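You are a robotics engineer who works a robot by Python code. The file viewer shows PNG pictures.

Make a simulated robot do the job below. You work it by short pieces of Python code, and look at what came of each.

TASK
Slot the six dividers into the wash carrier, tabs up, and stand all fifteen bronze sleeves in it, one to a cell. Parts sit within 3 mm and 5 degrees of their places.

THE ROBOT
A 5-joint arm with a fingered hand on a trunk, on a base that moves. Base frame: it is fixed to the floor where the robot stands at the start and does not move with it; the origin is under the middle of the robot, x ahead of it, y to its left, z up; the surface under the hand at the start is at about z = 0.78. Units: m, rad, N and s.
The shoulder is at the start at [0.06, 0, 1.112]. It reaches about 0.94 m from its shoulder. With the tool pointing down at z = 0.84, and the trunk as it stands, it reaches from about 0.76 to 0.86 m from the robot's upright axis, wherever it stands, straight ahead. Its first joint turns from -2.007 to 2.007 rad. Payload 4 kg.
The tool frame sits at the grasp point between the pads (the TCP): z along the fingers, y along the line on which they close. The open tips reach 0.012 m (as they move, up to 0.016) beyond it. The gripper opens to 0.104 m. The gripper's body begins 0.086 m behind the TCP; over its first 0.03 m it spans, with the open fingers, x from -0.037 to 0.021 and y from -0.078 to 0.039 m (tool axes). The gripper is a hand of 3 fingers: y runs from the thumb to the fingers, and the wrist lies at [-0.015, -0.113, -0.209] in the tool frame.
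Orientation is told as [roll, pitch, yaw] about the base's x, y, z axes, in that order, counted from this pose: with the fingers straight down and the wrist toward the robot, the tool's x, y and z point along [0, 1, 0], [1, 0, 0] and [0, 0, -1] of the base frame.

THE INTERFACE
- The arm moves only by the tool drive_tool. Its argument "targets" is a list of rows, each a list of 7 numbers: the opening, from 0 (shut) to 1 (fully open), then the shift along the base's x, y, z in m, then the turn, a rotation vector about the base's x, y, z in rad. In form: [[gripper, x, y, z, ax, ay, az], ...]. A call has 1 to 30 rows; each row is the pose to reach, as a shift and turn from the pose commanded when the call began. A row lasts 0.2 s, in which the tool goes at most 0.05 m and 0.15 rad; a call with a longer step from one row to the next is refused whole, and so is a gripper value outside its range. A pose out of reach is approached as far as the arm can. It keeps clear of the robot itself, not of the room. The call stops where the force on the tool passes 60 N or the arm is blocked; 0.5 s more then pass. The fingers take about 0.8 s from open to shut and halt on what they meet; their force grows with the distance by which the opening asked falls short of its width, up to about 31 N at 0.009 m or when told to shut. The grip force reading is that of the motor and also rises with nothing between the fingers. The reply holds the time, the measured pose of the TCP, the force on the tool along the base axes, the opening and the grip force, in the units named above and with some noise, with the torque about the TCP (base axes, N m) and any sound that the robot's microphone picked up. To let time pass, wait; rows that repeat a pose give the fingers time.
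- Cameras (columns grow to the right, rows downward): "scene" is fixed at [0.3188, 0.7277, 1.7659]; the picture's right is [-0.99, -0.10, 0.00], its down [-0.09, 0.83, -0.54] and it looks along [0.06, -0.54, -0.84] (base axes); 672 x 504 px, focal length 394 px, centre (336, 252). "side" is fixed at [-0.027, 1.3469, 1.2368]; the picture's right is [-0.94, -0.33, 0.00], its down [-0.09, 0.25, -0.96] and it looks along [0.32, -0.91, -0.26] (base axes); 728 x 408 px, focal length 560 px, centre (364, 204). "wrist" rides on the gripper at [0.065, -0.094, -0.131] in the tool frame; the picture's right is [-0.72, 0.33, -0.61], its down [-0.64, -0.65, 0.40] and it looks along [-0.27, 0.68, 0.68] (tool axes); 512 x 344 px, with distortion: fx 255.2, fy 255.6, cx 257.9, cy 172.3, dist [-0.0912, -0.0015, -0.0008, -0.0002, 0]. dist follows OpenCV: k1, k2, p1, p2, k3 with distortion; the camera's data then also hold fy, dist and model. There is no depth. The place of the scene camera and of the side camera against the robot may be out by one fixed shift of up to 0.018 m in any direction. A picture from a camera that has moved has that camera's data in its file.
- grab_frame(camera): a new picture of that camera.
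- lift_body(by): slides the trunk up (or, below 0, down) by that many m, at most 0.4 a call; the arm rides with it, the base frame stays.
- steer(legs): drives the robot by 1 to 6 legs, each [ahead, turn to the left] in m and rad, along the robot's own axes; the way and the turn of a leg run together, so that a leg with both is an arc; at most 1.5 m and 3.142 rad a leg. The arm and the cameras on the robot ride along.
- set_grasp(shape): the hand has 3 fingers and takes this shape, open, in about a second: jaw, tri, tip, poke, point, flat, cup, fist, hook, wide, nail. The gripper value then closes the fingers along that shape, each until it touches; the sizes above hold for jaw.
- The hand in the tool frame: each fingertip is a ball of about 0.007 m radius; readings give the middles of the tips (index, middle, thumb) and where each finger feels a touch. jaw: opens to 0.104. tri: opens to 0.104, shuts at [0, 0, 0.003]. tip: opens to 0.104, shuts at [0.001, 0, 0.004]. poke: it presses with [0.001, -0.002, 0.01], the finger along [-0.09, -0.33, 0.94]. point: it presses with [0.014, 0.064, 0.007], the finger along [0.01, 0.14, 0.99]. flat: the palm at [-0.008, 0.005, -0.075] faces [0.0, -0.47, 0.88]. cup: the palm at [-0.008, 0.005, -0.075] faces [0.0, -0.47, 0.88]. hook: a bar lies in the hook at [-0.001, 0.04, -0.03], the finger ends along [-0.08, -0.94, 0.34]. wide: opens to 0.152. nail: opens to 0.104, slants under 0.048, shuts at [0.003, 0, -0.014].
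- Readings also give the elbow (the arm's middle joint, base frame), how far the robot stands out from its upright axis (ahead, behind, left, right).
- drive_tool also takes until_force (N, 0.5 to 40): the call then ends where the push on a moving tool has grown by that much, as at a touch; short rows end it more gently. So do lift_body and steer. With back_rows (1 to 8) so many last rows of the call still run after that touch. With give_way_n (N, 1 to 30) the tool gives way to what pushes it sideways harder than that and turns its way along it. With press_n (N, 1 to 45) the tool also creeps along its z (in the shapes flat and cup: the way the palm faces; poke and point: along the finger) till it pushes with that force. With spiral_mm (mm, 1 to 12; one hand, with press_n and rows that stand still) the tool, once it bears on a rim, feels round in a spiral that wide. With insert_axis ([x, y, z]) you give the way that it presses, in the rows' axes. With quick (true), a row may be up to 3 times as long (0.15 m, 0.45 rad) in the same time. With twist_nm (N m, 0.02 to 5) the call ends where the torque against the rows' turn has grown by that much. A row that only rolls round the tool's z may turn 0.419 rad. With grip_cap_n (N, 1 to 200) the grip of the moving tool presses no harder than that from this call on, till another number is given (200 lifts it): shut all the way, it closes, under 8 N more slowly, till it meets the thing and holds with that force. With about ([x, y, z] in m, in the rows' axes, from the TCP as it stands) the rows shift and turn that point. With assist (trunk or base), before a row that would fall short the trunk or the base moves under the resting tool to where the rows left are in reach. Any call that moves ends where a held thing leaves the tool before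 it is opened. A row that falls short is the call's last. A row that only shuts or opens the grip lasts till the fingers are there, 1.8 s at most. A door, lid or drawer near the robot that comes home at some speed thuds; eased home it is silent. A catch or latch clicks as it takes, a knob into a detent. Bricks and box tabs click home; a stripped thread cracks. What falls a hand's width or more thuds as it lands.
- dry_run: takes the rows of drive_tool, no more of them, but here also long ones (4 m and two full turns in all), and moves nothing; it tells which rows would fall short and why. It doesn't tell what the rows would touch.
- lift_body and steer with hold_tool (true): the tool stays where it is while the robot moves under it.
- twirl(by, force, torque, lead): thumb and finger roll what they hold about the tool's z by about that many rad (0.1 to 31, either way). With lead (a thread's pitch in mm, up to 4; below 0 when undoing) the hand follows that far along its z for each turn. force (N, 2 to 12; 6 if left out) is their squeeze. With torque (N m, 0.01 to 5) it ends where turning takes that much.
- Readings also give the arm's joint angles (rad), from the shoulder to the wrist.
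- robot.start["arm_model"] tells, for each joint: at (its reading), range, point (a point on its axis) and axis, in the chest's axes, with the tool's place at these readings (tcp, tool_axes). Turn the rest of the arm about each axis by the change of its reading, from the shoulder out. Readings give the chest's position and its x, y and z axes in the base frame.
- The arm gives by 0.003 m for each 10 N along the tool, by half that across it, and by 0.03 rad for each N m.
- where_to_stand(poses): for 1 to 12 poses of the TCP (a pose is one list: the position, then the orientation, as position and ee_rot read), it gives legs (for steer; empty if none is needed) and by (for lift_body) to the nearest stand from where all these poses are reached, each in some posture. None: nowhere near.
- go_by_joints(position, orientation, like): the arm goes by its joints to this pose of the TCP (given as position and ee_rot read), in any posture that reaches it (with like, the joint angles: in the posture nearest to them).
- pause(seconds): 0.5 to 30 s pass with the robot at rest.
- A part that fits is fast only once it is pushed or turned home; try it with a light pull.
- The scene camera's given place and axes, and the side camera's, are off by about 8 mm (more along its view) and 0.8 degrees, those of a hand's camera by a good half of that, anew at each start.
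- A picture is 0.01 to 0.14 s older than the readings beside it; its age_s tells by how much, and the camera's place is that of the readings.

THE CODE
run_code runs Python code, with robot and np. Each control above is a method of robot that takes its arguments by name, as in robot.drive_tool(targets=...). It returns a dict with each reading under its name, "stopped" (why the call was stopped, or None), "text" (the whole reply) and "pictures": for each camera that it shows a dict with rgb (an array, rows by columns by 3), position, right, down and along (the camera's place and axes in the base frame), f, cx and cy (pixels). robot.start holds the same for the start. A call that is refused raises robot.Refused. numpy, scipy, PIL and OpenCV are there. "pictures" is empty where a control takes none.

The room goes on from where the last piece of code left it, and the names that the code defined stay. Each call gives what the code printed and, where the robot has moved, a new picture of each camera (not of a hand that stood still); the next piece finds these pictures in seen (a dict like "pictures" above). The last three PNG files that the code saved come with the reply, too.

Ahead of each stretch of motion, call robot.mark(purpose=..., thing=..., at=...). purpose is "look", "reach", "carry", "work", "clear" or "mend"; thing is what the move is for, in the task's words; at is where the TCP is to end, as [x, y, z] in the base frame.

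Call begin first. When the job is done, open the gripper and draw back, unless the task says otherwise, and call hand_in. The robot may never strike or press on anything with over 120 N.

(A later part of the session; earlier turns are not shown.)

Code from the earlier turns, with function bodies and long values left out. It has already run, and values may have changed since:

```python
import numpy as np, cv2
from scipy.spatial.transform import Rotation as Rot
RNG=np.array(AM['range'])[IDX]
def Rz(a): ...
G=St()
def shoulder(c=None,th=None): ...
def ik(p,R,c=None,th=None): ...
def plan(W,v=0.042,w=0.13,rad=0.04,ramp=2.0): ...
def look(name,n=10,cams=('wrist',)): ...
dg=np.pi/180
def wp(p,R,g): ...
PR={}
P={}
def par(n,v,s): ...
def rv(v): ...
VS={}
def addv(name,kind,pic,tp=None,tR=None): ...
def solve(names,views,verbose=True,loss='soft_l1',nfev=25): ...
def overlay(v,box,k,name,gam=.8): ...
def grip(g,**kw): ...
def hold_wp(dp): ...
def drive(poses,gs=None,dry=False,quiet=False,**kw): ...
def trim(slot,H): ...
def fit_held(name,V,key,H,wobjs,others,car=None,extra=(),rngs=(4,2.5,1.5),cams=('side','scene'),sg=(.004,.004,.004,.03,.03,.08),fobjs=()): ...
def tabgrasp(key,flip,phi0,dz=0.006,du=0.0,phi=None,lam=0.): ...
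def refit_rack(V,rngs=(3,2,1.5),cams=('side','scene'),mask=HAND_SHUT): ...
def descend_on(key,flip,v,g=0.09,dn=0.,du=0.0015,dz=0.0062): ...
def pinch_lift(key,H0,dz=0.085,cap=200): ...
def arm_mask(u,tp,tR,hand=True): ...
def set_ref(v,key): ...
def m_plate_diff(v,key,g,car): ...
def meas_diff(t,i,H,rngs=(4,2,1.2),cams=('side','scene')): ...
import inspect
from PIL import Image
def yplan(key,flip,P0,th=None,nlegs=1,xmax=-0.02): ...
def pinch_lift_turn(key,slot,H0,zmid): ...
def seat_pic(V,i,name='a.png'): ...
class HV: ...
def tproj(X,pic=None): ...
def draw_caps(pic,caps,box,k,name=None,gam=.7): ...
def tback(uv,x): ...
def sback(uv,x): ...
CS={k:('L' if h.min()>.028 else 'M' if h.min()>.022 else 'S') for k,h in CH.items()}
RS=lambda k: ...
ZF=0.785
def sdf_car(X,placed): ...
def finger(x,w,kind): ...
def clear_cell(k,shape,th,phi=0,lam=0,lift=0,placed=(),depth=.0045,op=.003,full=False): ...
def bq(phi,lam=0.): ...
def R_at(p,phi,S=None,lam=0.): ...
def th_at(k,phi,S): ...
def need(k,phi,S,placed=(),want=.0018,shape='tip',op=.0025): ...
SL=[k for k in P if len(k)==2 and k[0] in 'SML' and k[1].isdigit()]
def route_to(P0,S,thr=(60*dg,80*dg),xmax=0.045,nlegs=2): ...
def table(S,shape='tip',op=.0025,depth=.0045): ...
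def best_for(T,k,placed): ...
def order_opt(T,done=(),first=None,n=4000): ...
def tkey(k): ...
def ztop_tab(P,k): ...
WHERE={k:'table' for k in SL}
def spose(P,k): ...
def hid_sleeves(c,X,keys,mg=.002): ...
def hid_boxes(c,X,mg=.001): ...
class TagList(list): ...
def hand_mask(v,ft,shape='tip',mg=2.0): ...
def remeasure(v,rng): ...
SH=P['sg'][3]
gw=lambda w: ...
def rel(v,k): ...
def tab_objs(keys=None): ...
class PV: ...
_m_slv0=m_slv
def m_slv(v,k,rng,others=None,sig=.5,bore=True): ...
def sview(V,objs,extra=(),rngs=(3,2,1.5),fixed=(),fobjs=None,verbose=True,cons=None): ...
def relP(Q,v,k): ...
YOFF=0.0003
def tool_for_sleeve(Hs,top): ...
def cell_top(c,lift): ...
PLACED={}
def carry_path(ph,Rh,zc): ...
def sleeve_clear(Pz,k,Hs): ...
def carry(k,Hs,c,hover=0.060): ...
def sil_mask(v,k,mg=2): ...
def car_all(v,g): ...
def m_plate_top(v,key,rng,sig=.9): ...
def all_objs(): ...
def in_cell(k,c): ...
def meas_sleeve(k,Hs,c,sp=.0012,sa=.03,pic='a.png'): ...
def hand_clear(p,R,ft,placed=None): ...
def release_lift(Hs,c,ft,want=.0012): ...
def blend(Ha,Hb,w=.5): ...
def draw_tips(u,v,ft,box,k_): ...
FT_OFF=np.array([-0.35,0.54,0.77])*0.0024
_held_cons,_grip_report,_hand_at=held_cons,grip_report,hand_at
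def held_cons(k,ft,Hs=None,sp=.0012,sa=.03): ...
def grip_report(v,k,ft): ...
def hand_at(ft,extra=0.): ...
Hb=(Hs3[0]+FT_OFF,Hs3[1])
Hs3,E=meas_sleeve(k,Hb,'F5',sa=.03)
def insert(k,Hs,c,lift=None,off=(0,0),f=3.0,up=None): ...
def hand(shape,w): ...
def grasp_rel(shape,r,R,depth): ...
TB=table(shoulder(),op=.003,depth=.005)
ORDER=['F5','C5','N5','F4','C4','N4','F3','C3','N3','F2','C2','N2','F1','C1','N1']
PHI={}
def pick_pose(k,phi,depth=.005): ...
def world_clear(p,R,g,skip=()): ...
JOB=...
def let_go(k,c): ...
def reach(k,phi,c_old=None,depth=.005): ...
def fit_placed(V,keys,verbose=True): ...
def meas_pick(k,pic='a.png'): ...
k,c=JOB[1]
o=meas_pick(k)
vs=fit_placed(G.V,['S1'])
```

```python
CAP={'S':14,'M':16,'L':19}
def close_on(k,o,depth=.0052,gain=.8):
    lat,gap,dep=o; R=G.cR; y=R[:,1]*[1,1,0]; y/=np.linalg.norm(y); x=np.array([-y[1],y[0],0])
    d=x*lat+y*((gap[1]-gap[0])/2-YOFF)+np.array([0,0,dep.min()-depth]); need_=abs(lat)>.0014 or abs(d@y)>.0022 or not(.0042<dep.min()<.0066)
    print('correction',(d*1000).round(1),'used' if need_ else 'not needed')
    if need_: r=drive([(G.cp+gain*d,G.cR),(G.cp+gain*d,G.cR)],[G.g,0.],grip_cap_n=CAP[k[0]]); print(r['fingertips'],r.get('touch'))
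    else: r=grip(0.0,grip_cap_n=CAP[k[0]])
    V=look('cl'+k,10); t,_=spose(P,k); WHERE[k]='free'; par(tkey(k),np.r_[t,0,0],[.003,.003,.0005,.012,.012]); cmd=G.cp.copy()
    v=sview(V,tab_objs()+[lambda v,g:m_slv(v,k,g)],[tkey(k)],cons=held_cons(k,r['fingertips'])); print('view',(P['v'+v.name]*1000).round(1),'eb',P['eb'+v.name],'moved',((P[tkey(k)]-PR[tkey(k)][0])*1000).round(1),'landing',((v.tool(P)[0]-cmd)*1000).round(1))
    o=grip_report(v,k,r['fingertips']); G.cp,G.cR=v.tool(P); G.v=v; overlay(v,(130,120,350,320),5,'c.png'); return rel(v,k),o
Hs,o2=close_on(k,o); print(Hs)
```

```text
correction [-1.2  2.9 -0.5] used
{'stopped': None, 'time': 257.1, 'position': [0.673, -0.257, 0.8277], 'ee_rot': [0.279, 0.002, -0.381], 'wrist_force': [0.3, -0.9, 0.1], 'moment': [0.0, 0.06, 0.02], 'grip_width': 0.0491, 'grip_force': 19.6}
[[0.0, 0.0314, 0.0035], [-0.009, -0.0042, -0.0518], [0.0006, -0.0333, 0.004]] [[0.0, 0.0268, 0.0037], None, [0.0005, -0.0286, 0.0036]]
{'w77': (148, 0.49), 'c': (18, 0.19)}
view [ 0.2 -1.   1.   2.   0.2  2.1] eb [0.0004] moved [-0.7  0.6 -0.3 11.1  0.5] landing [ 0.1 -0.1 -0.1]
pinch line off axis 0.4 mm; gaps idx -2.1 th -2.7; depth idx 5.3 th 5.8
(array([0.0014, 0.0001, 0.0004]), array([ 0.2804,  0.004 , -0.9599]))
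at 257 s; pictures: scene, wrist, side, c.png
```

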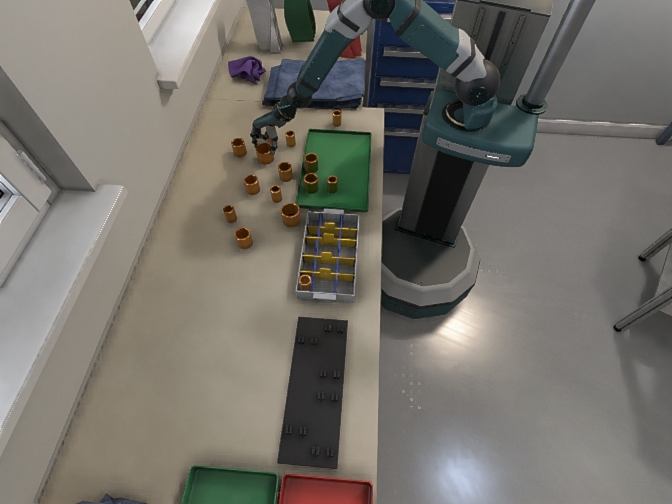

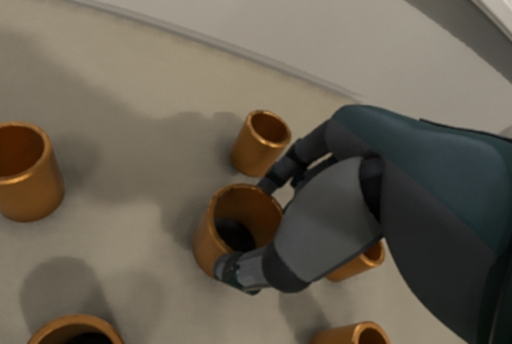

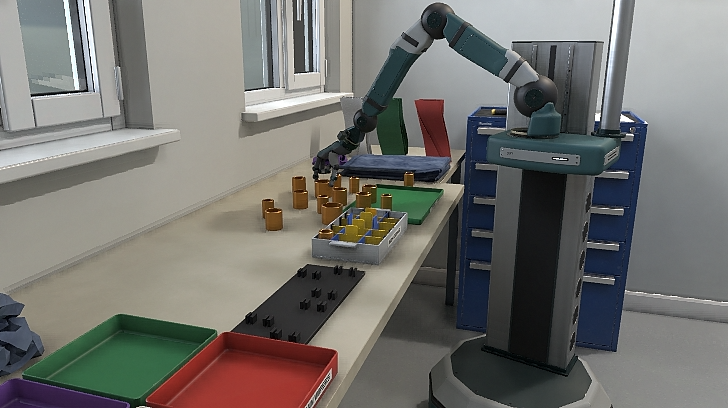

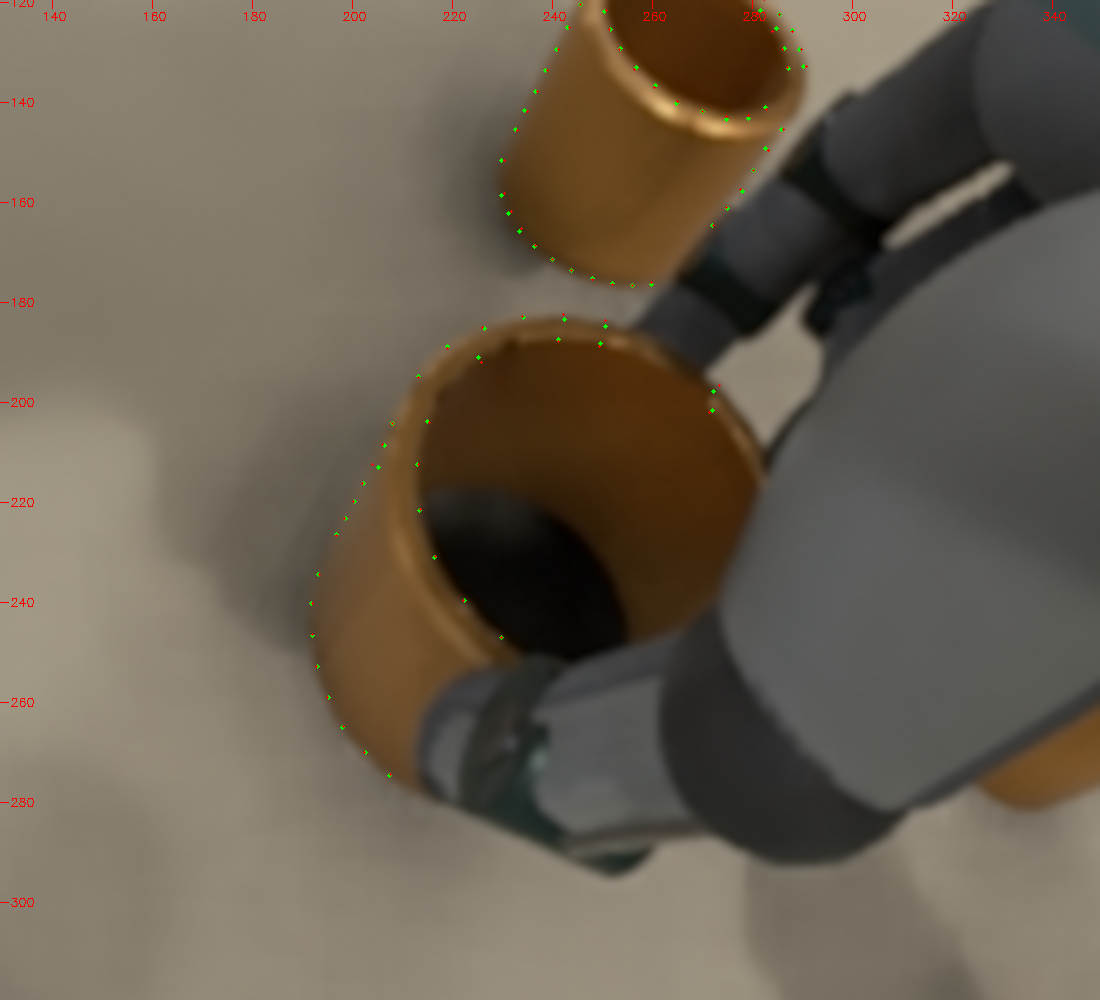

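```python
Hs2=None
r=carry(k,Hs,c,hover=0.062); cmd=G.cp.copy(); Hs2,E=meas_sleeve(k,Hs,c,sa=.02); print('landing',((G.cp-cmd)*1000).round(1))
def fixed_pics(name='b.png'): Image.fromarray(np.hstack([overlay(G.vs[1],(300,180,420,270),8,None),overlay(G.vs[2],(280,200,370,290),8,None)])).save(name)
fixed_pics()
```

```text
17 rows, clearance 0.0052 elbow 1.76 2.06
{'stopped': None, 'time': 261.1, 'position': [0.4084, 0.233, 0.8966], 'ee_rot': [0.288, -0.004, 0.542], 'wrist_force': [0.9, 0.6, -2.8], 'moment': [0.0, -0.02, -0.05], 'grip_width': 0.0484, 'grip_force': 18.5}
[[0.0, 0.0314, 0.0035], [-0.0092, -0.0025, -0.0591], [0.0006, -0.0333, 0.004]] [[-0.0001, 0.0271, 0.0046], None, [-0.0004, -0.0282, 0.0034]]
{'w78': (92, 0.28), 'w78side': (10, 0.29), 'w78scene': (20, 0.35), 'c': (22, 0.15)}
view [-0.6  0.7  0.6  0.1  0.   0.7] in-hand change [-0.   0.2  0. ] [0.005 0.032 0.002] sd [0.3 0.3 0.4 7.6 8.5]
pinch line off axis 0.3 mm; gaps idx -2.2 th -2.7; depth idx 4.2 th 6.8
L1 in C5: bottom off [-2.   2.8] top off [-0.7  3.6] mm, over floor 62.7, tilt 1.9 deg
landing [-1.   3.4  0.7]
at 261 s; pictures: scene, wrist, side, a.png, b.png
```

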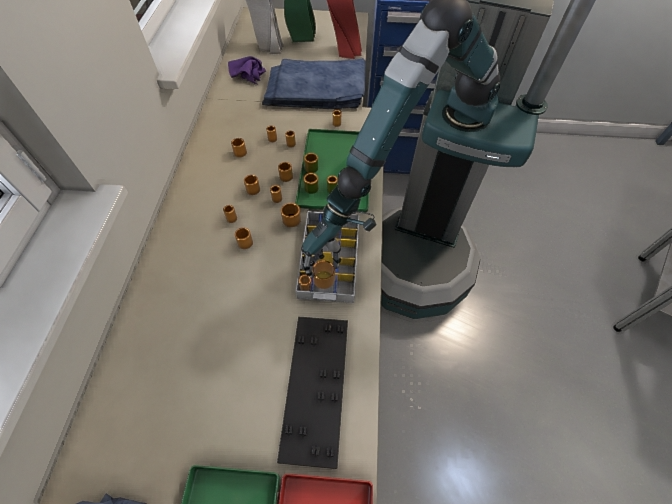

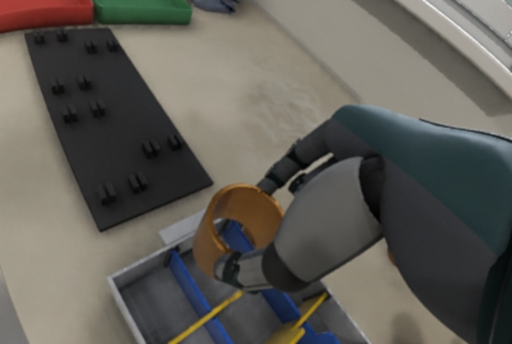

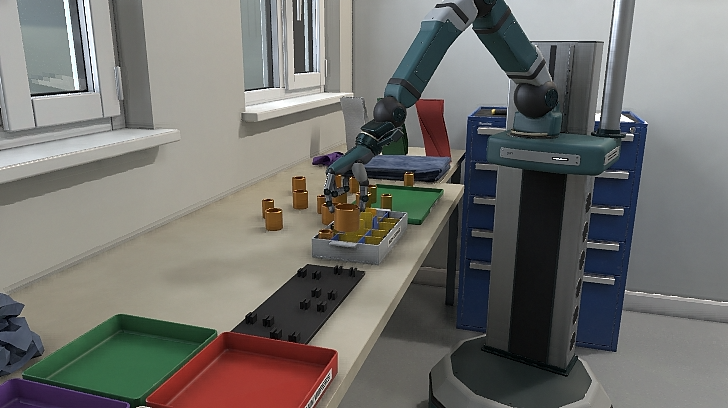

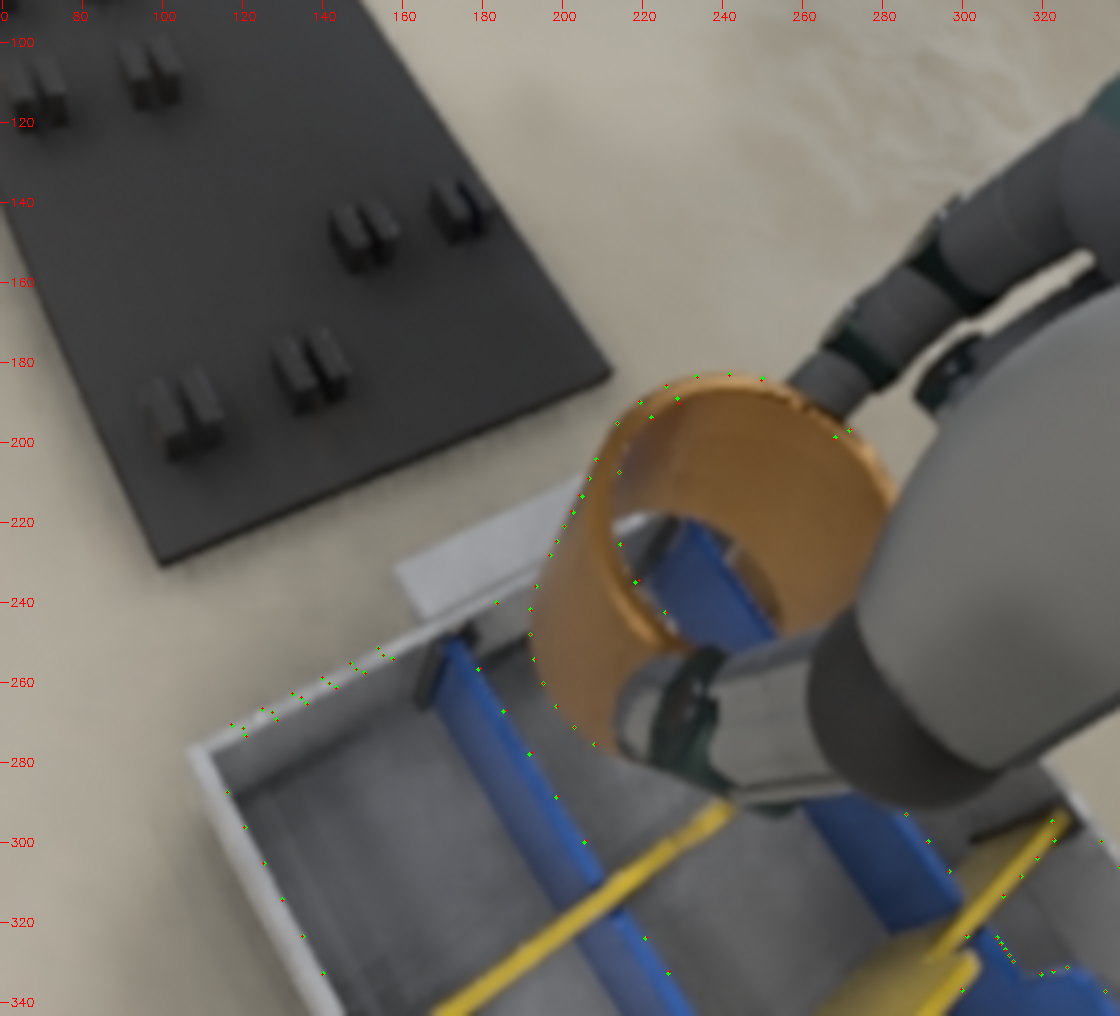

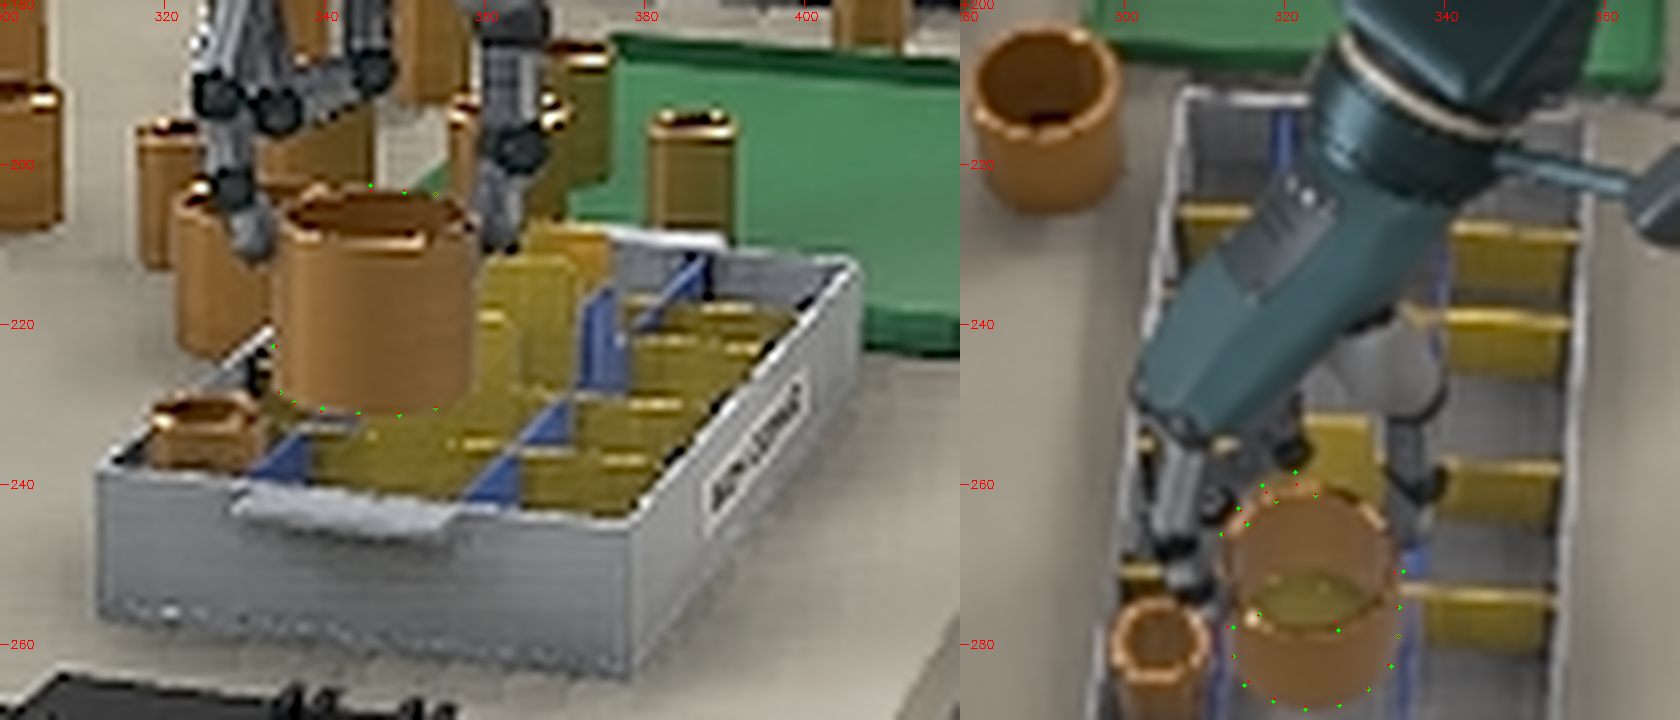

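```python
src=inspect.getsource(_m_slv0).replace('def m_slv(','def _m_slv0(').replace("s,I=profile(v,'r',uv,n,rng+3)","ok&=(np.cos(A2-a0)<(0.1 if z>0 else 2))\n        s,I=profile(v,'r',uv,n,rng+3)")
exec(src)
Hs2,E=meas_sleeve(k,Hs,c,sa=.008,pic=None)
def lower(k,Hs,c,lift,f=3.0,gain=1.0):
    """down to the given height over the floor, easing sideways onto the cell's middle in the first rows"""
    p,R=tool_for_sleeve(Hs,cell_top(c,lift)); p0=G.cp.copy(); p[:2]=p0[:2]+gain*(p-p0)[:2]; dz=p0[2]-p[2]; rvv=Rot.from_matrix(R@G.cR.T).as_rotvec(); print('move',((p-p0)*1000).round(1),rvv.round(3))
    for step in(.005,.003,.0015):
        st=min(step,dz/3); Pz=[(np.r_[p0[:2]+s*(p-p0)[:2],p0[2]-st*(i+1)],rv(rvv*s)@G.cR) for i,s in enumerate((.35,.75,1))]
        if dz<.015 or sleeve_clear(Pz,k,Hs).min()>.0012: break
    rem=dz-3*st; n=int(np.ceil(rem/.005-1e-6)); Pz+=[(p+[0,0,rem*(1-(i+1)/n)],R) for i in range(n)]
    r=drive(Pz,0.,until_force=f); return r
l,cl=release_lift(Hs2,c,G.r['fingertips']); print(l,cl)
r=lower(k,Hs2,c,l+.008); cmd=G.cp.copy(); Hs3,E=meas_sleeve(k,Hs2,c,sa=.008); print('landing',((G.cp-cmd)*1000).round(1)); fixed_pics()
```

```text
{'w79': (88, 0.28), 'w79side': (9, 0.29), 'w79scene': (19, 0.38), 'c': (22, 0.09)}
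view [-0.6  0.8  0.5  0.  -0.   0.7] in-hand change [-0.2  0.7 -0.1] [0.002 0.047 0.002] sd [ 0.4  0.3  0.4 12.1  9.2]
pinch line off axis 0.2 mm; gaps idx -2.6 th -2.3; depth idx 3.8 th 7.4
L1 in C5: bottom off [-2.3  2.7] top off [-0.2  3.7] mm, over floor 62.8, tilt 2.7 deg
0.0025 (np.float64(0.0016), 'div:t0')
move [  0.3  -3.7 -52.3] [ 0.022 -0.042  0.014]
{'stopped': 'stopped in row 8: the force on the tool changed by as much as was aske', 'time': 263.2, 'position': [0.4109, 0.2272, 0.8663], 'ee_rot': [0.287, -0.048, 0.555], 'wrist_force': [-0.1, -0.3, -3.1], 'moment': [0.01, 0.0, -0.02], 'grip_width': 0.0484, 'grip_force': 20.0}
{'w80': (86, 0.47), 'w80side': (9, 0.39), 'w80scene': (20, 0.46), 'c': (22, 0.12)}
view [-0.1  0.8  0.4 -0.5 -0.4  1. ] in-hand change [-0.  -0.1  0.1] [-0.002  0.001 -0.001] sd [0.3 0.3 0.5 7.2 7.7]
pinch line off axis 0.2 mm; gaps idx -2.5 th -2.4; depth idx 3.7 th 7.4
L1 in C5: bottom off [ 0.4 -2. ] top off [ 0.6 -2. ] mm, over floor 34.0, tilt 0.2 deg
landing [-0.1  0.8  0.4]
at 263 s; pictures: scene, wrist, side, a.png, b.png
```

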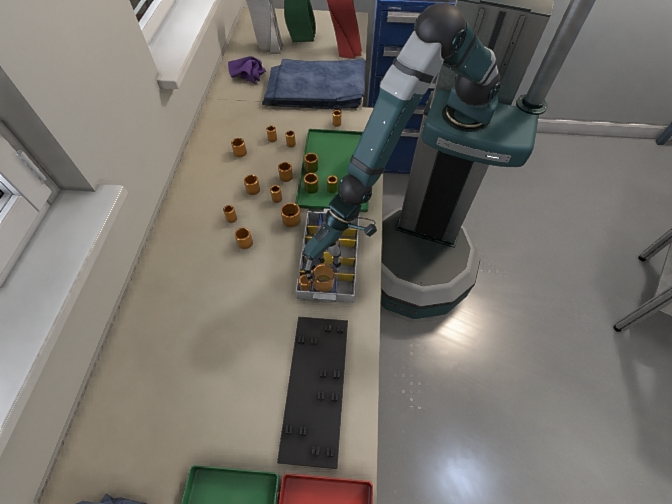

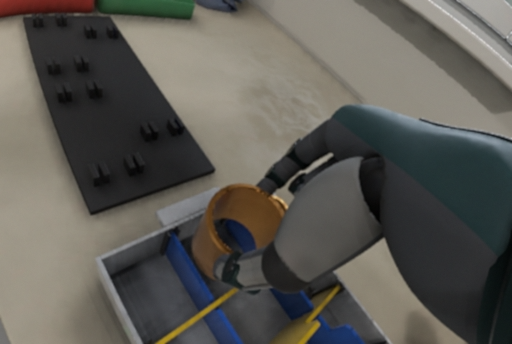

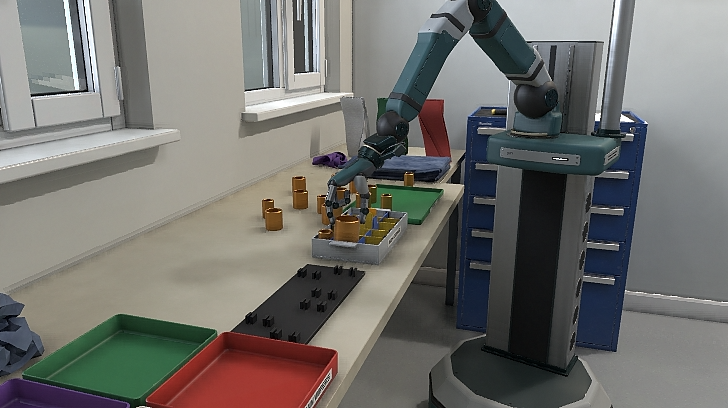

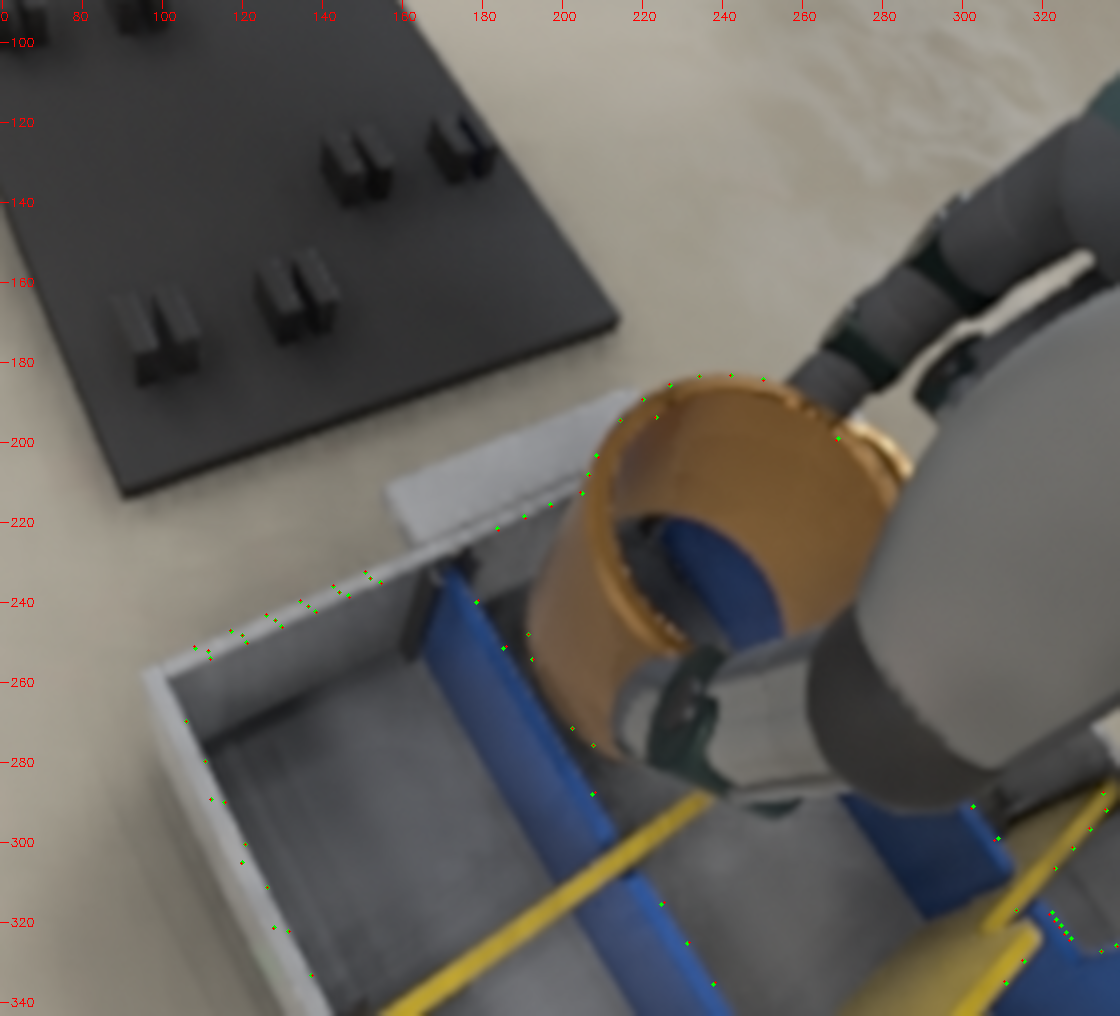

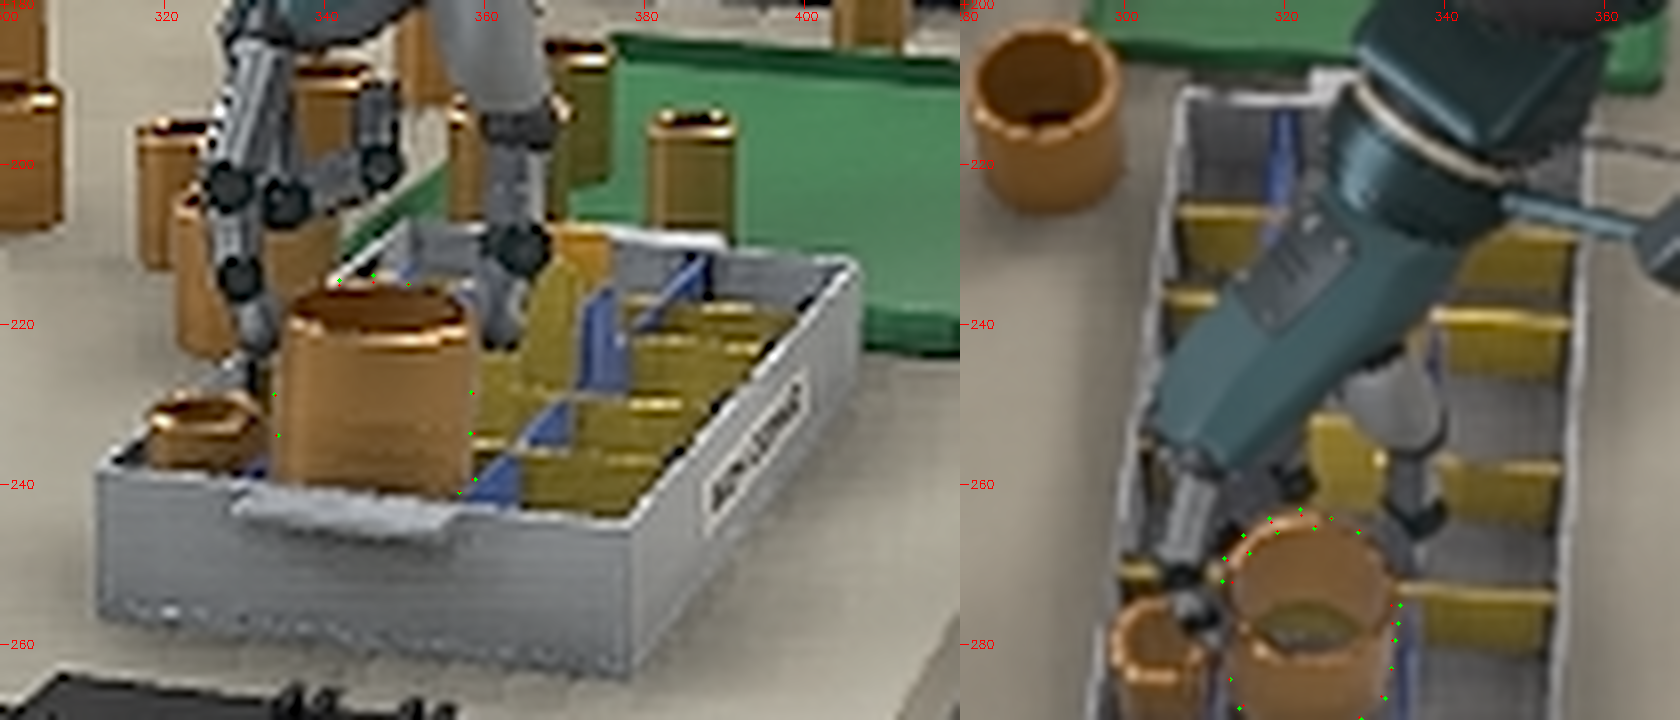

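```python
def held_cons(k,ft,Hs=None,sp=.0007,sa=.003):
    ft=np.array(ft)+FT_OFF; m=(ft[0]+ft[2])/2
    def mk(v):
        def f(Q):
            c,a=relP(Q,v,k); X=c+a*((m-c)@a); o=[[(X[1]-m[1]-YOFF)/.0005,0,0]]
            if Hs is not None: o+=[[(c[0]-Hs[0][0])/sp,(c[2]-Hs[0][2])/sp,0],[(a[0]-Hs[1][0])/sa,(a[1]-Hs[1][1])/sa,0]]
            return np.tile(np.array(o)/20,(400,1))
        return [f]
    return mk
vp=VS['w77']; Hp=(Hs[0],vp.tool(P)[1].T@[0,0,1.]); print(Hp)
def hand_res(v,k,Hs):
    """image offsets of the held sleeve's outline from a given in-hand pose"""
    keep=P[tkey(k)].copy(); m0,t0=v.meas,v.tags; tp,tR=v.tool(P); P[tkey(k)]=np.r_[tp+tR@Hs[0],(tR@Hs[1])[:2]]; v.meas=[]; v.tags=[]
    _m_slv0(v,k,3,bore=False); o={}
    for f,sel,m,n,s_ in v.meas: o=dict(zip(sel.tolist(),((m-v.proj(P,f(P)[sel]))*n).sum(1).round(1).tolist()))
    P[tkey(k)]=keep; v.meas,v.tags=m0,t0; return o
for n in('w77','w78','w80'): print(n,hand_res(VS[n],k,Hp))
Hs3,E=meas_sleeve(k,Hp,c,sp=.0007,sa=.003); fixed_pics()
```

```text
(array([0.0014, 0.0001, 0.0004]), array([ 0.276 , -0.0061, -0.9611]))
w77 {7: -1.3, 10: -1.0, 11: -0.7, 12: 0.2, 13: 0.3, 14: 0.8, 15: 0.8, 17: 0.9, 18: 0.6, 19: 0.7, 20: 0.9, 21: 1.2, 22: 1.1, 23: 1.4, 37: 0.7, 38: 0.1, 39: -0.7, 40: 0.0, 41: 0.4, 42: 0.3, 43: 0.5}
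w78 {7: -0.8, 10: -0.3, 11: -0.5, 12: -0.5, 13: -0.5, 14: -0.7, 15: -0.2, 16: -0.5, 17: 0.2, 18: 0.5, 19: 1.1, 20: 1.3, 21: 1.4, 22: 1.6, 23: 1.7, 37: -0.0, 38: -0.6, 39: -0.9, 40: -1.3, 41: -0.6, 42: -0.6, 43: -0.6}
w80 {7: 2.0, 10: -0.5, 11: -0.7, 12: -0.6, 13: -0.6, 14: -0.5, 15: -0.2, 18: 1.0, 19: 1.5, 23: 2.2, 37: 0.6, 38: 0.1, 39: -0.7}
{'w81': (86, 0.47), 'w81side': (10, 0.44), 'w81scene': (19, 0.59), 'c': (2400, 0.01)}
view [-0.1  0.7  0.5 -0.2 -0.3  0.9] in-hand change [-0.1 -0.3  0.1] [-0.     0.001 -0.   ] sd [0.3 0.3 0.4 3.5 3.6]
pinch line off axis 0.3 mm; gaps idx -1.9 th -3.0; depth idx 5.4 th 5.4
L1 in C5: bottom off [ 1.8 -0.8] top off [-0.3 -2.4] mm, over floor 34.1, tilt 3.2 deg
at 263 s; pictures: a.png, b.png
```

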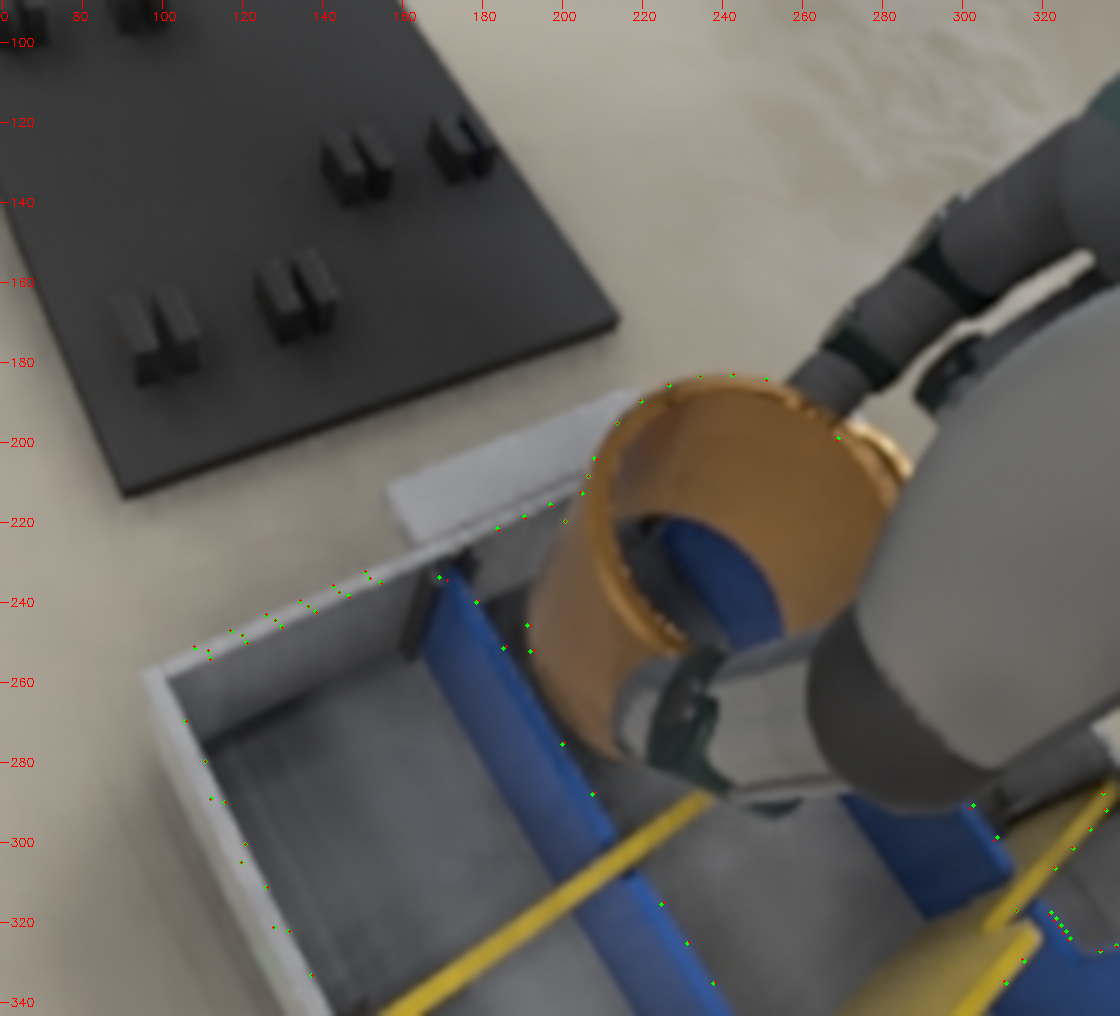

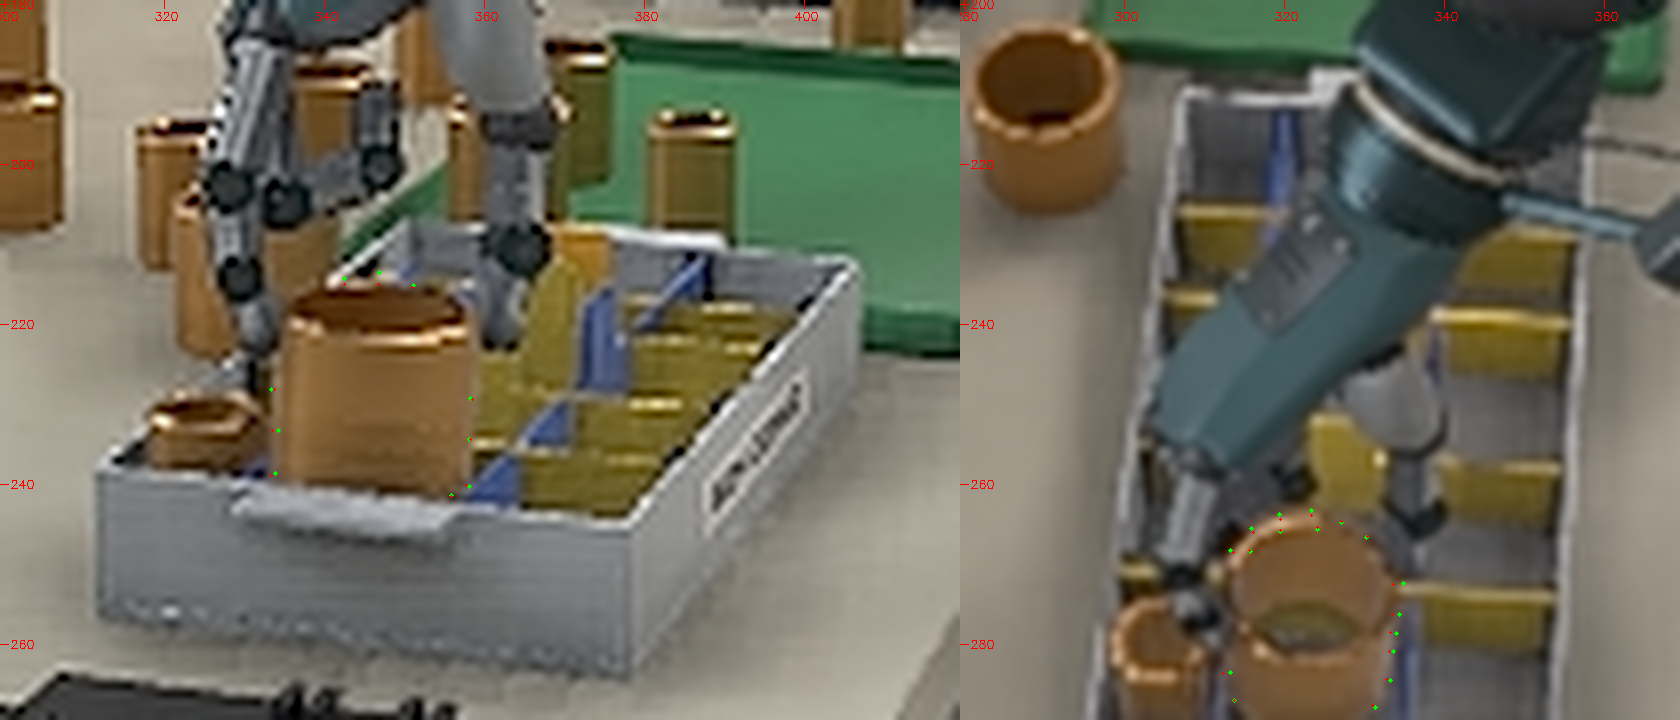

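```python
def lower(k,Hs,c,lift,f=3.0,gain=1.0,steps=(.005,.003,.0015),off=(0,0)):
    p,R=tool_for_sleeve(Hs,cell_top(c,lift)+[*off,0]); p0=G.cp.copy(); p[:2]=p0[:2]+gain*(p-p0)[:2]; dz=p0[2]-p[2]; rvv=Rot.from_matrix(R@G.cR.T).as_rotvec(); print('move',((p-p0)*1000).round(1),rvv.round(3))
    for step in steps:
        st=min(step,dz/3); Pz=[(np.r_[p0[:2]+s*(p-p0)[:2],p0[2]-st*(i+1)],rv(rvv*s)@G.cR) for i,s in enumerate((.35,.75,1))]
        if dz<.015 or sleeve_clear(Pz,k,Hs).min()>.0012: break
    rem=dz-3*st; n=int(np.ceil(rem/.005-1e-6)); Pz+=[(p+[0,0,rem*(1-(i+1)/n)],R) for i in range(n)]
    return drive(Pz,0.,until_force=f)
l,cl=release_lift(Hs3,c,G.r['fingertips']); print(l,cl)
robot.mark(purpose='mend',thing='bronze sleeve',at=list(map(float,tool_for_sleeve(Hs3,cell_top(c,l))[0])))
r=lower(k,Hs3,c,l+.008,steps=(-.0003,)); cmd=G.cp.copy(); Hs4,E=meas_sleeve(k,Hp,c,sp=.0007,sa=.003); print('landing',((G.cp-cmd)*1000).round(1)); fixed_pics()
```

```text
0.0 (np.float64(0.0013), 'div:t0')
move [  0.2   2.4 -26. ] [-0.035  0.043 -0.014]
{'stopped': None, 'time': 265.5, 'position': [0.4107, 0.2289, 0.8423], 'ee_rot': [0.278, 0.009, 0.543], 'wrist_force': [1.5, 0.5, -2.8], 'moment': [0.01, -0.03, -0.01], 'grip_width': 0.0484, 'grip_force': 19.1}
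{'w82': (85, 0.45), 'w82side': (7, 0.88), 'w82scene': (14, 0.36), 'c': (2400, 0.01)}
view [ 1.   0.9  0.4 -0.6 -0.3  0.8] in-hand change [ 0.1  0.1 -0.1] [0. 0. 0.] sd [0.3 0.3 0.5 3.5 3.6]
pinch line off axis 0.5 mm; gaps idx -2.3 th -2.5; depth idx 5.7 th 5.7
L1 in C5: bottom off [ 0.4 -0.2] top off [ 0.4 -0. ] mm, over floor 9.2, tilt 0.2 deg
landing [ 0.1 -0.4  0.9]
at 265 s; pictures: scene, wrist, side, a.png, b.png
```

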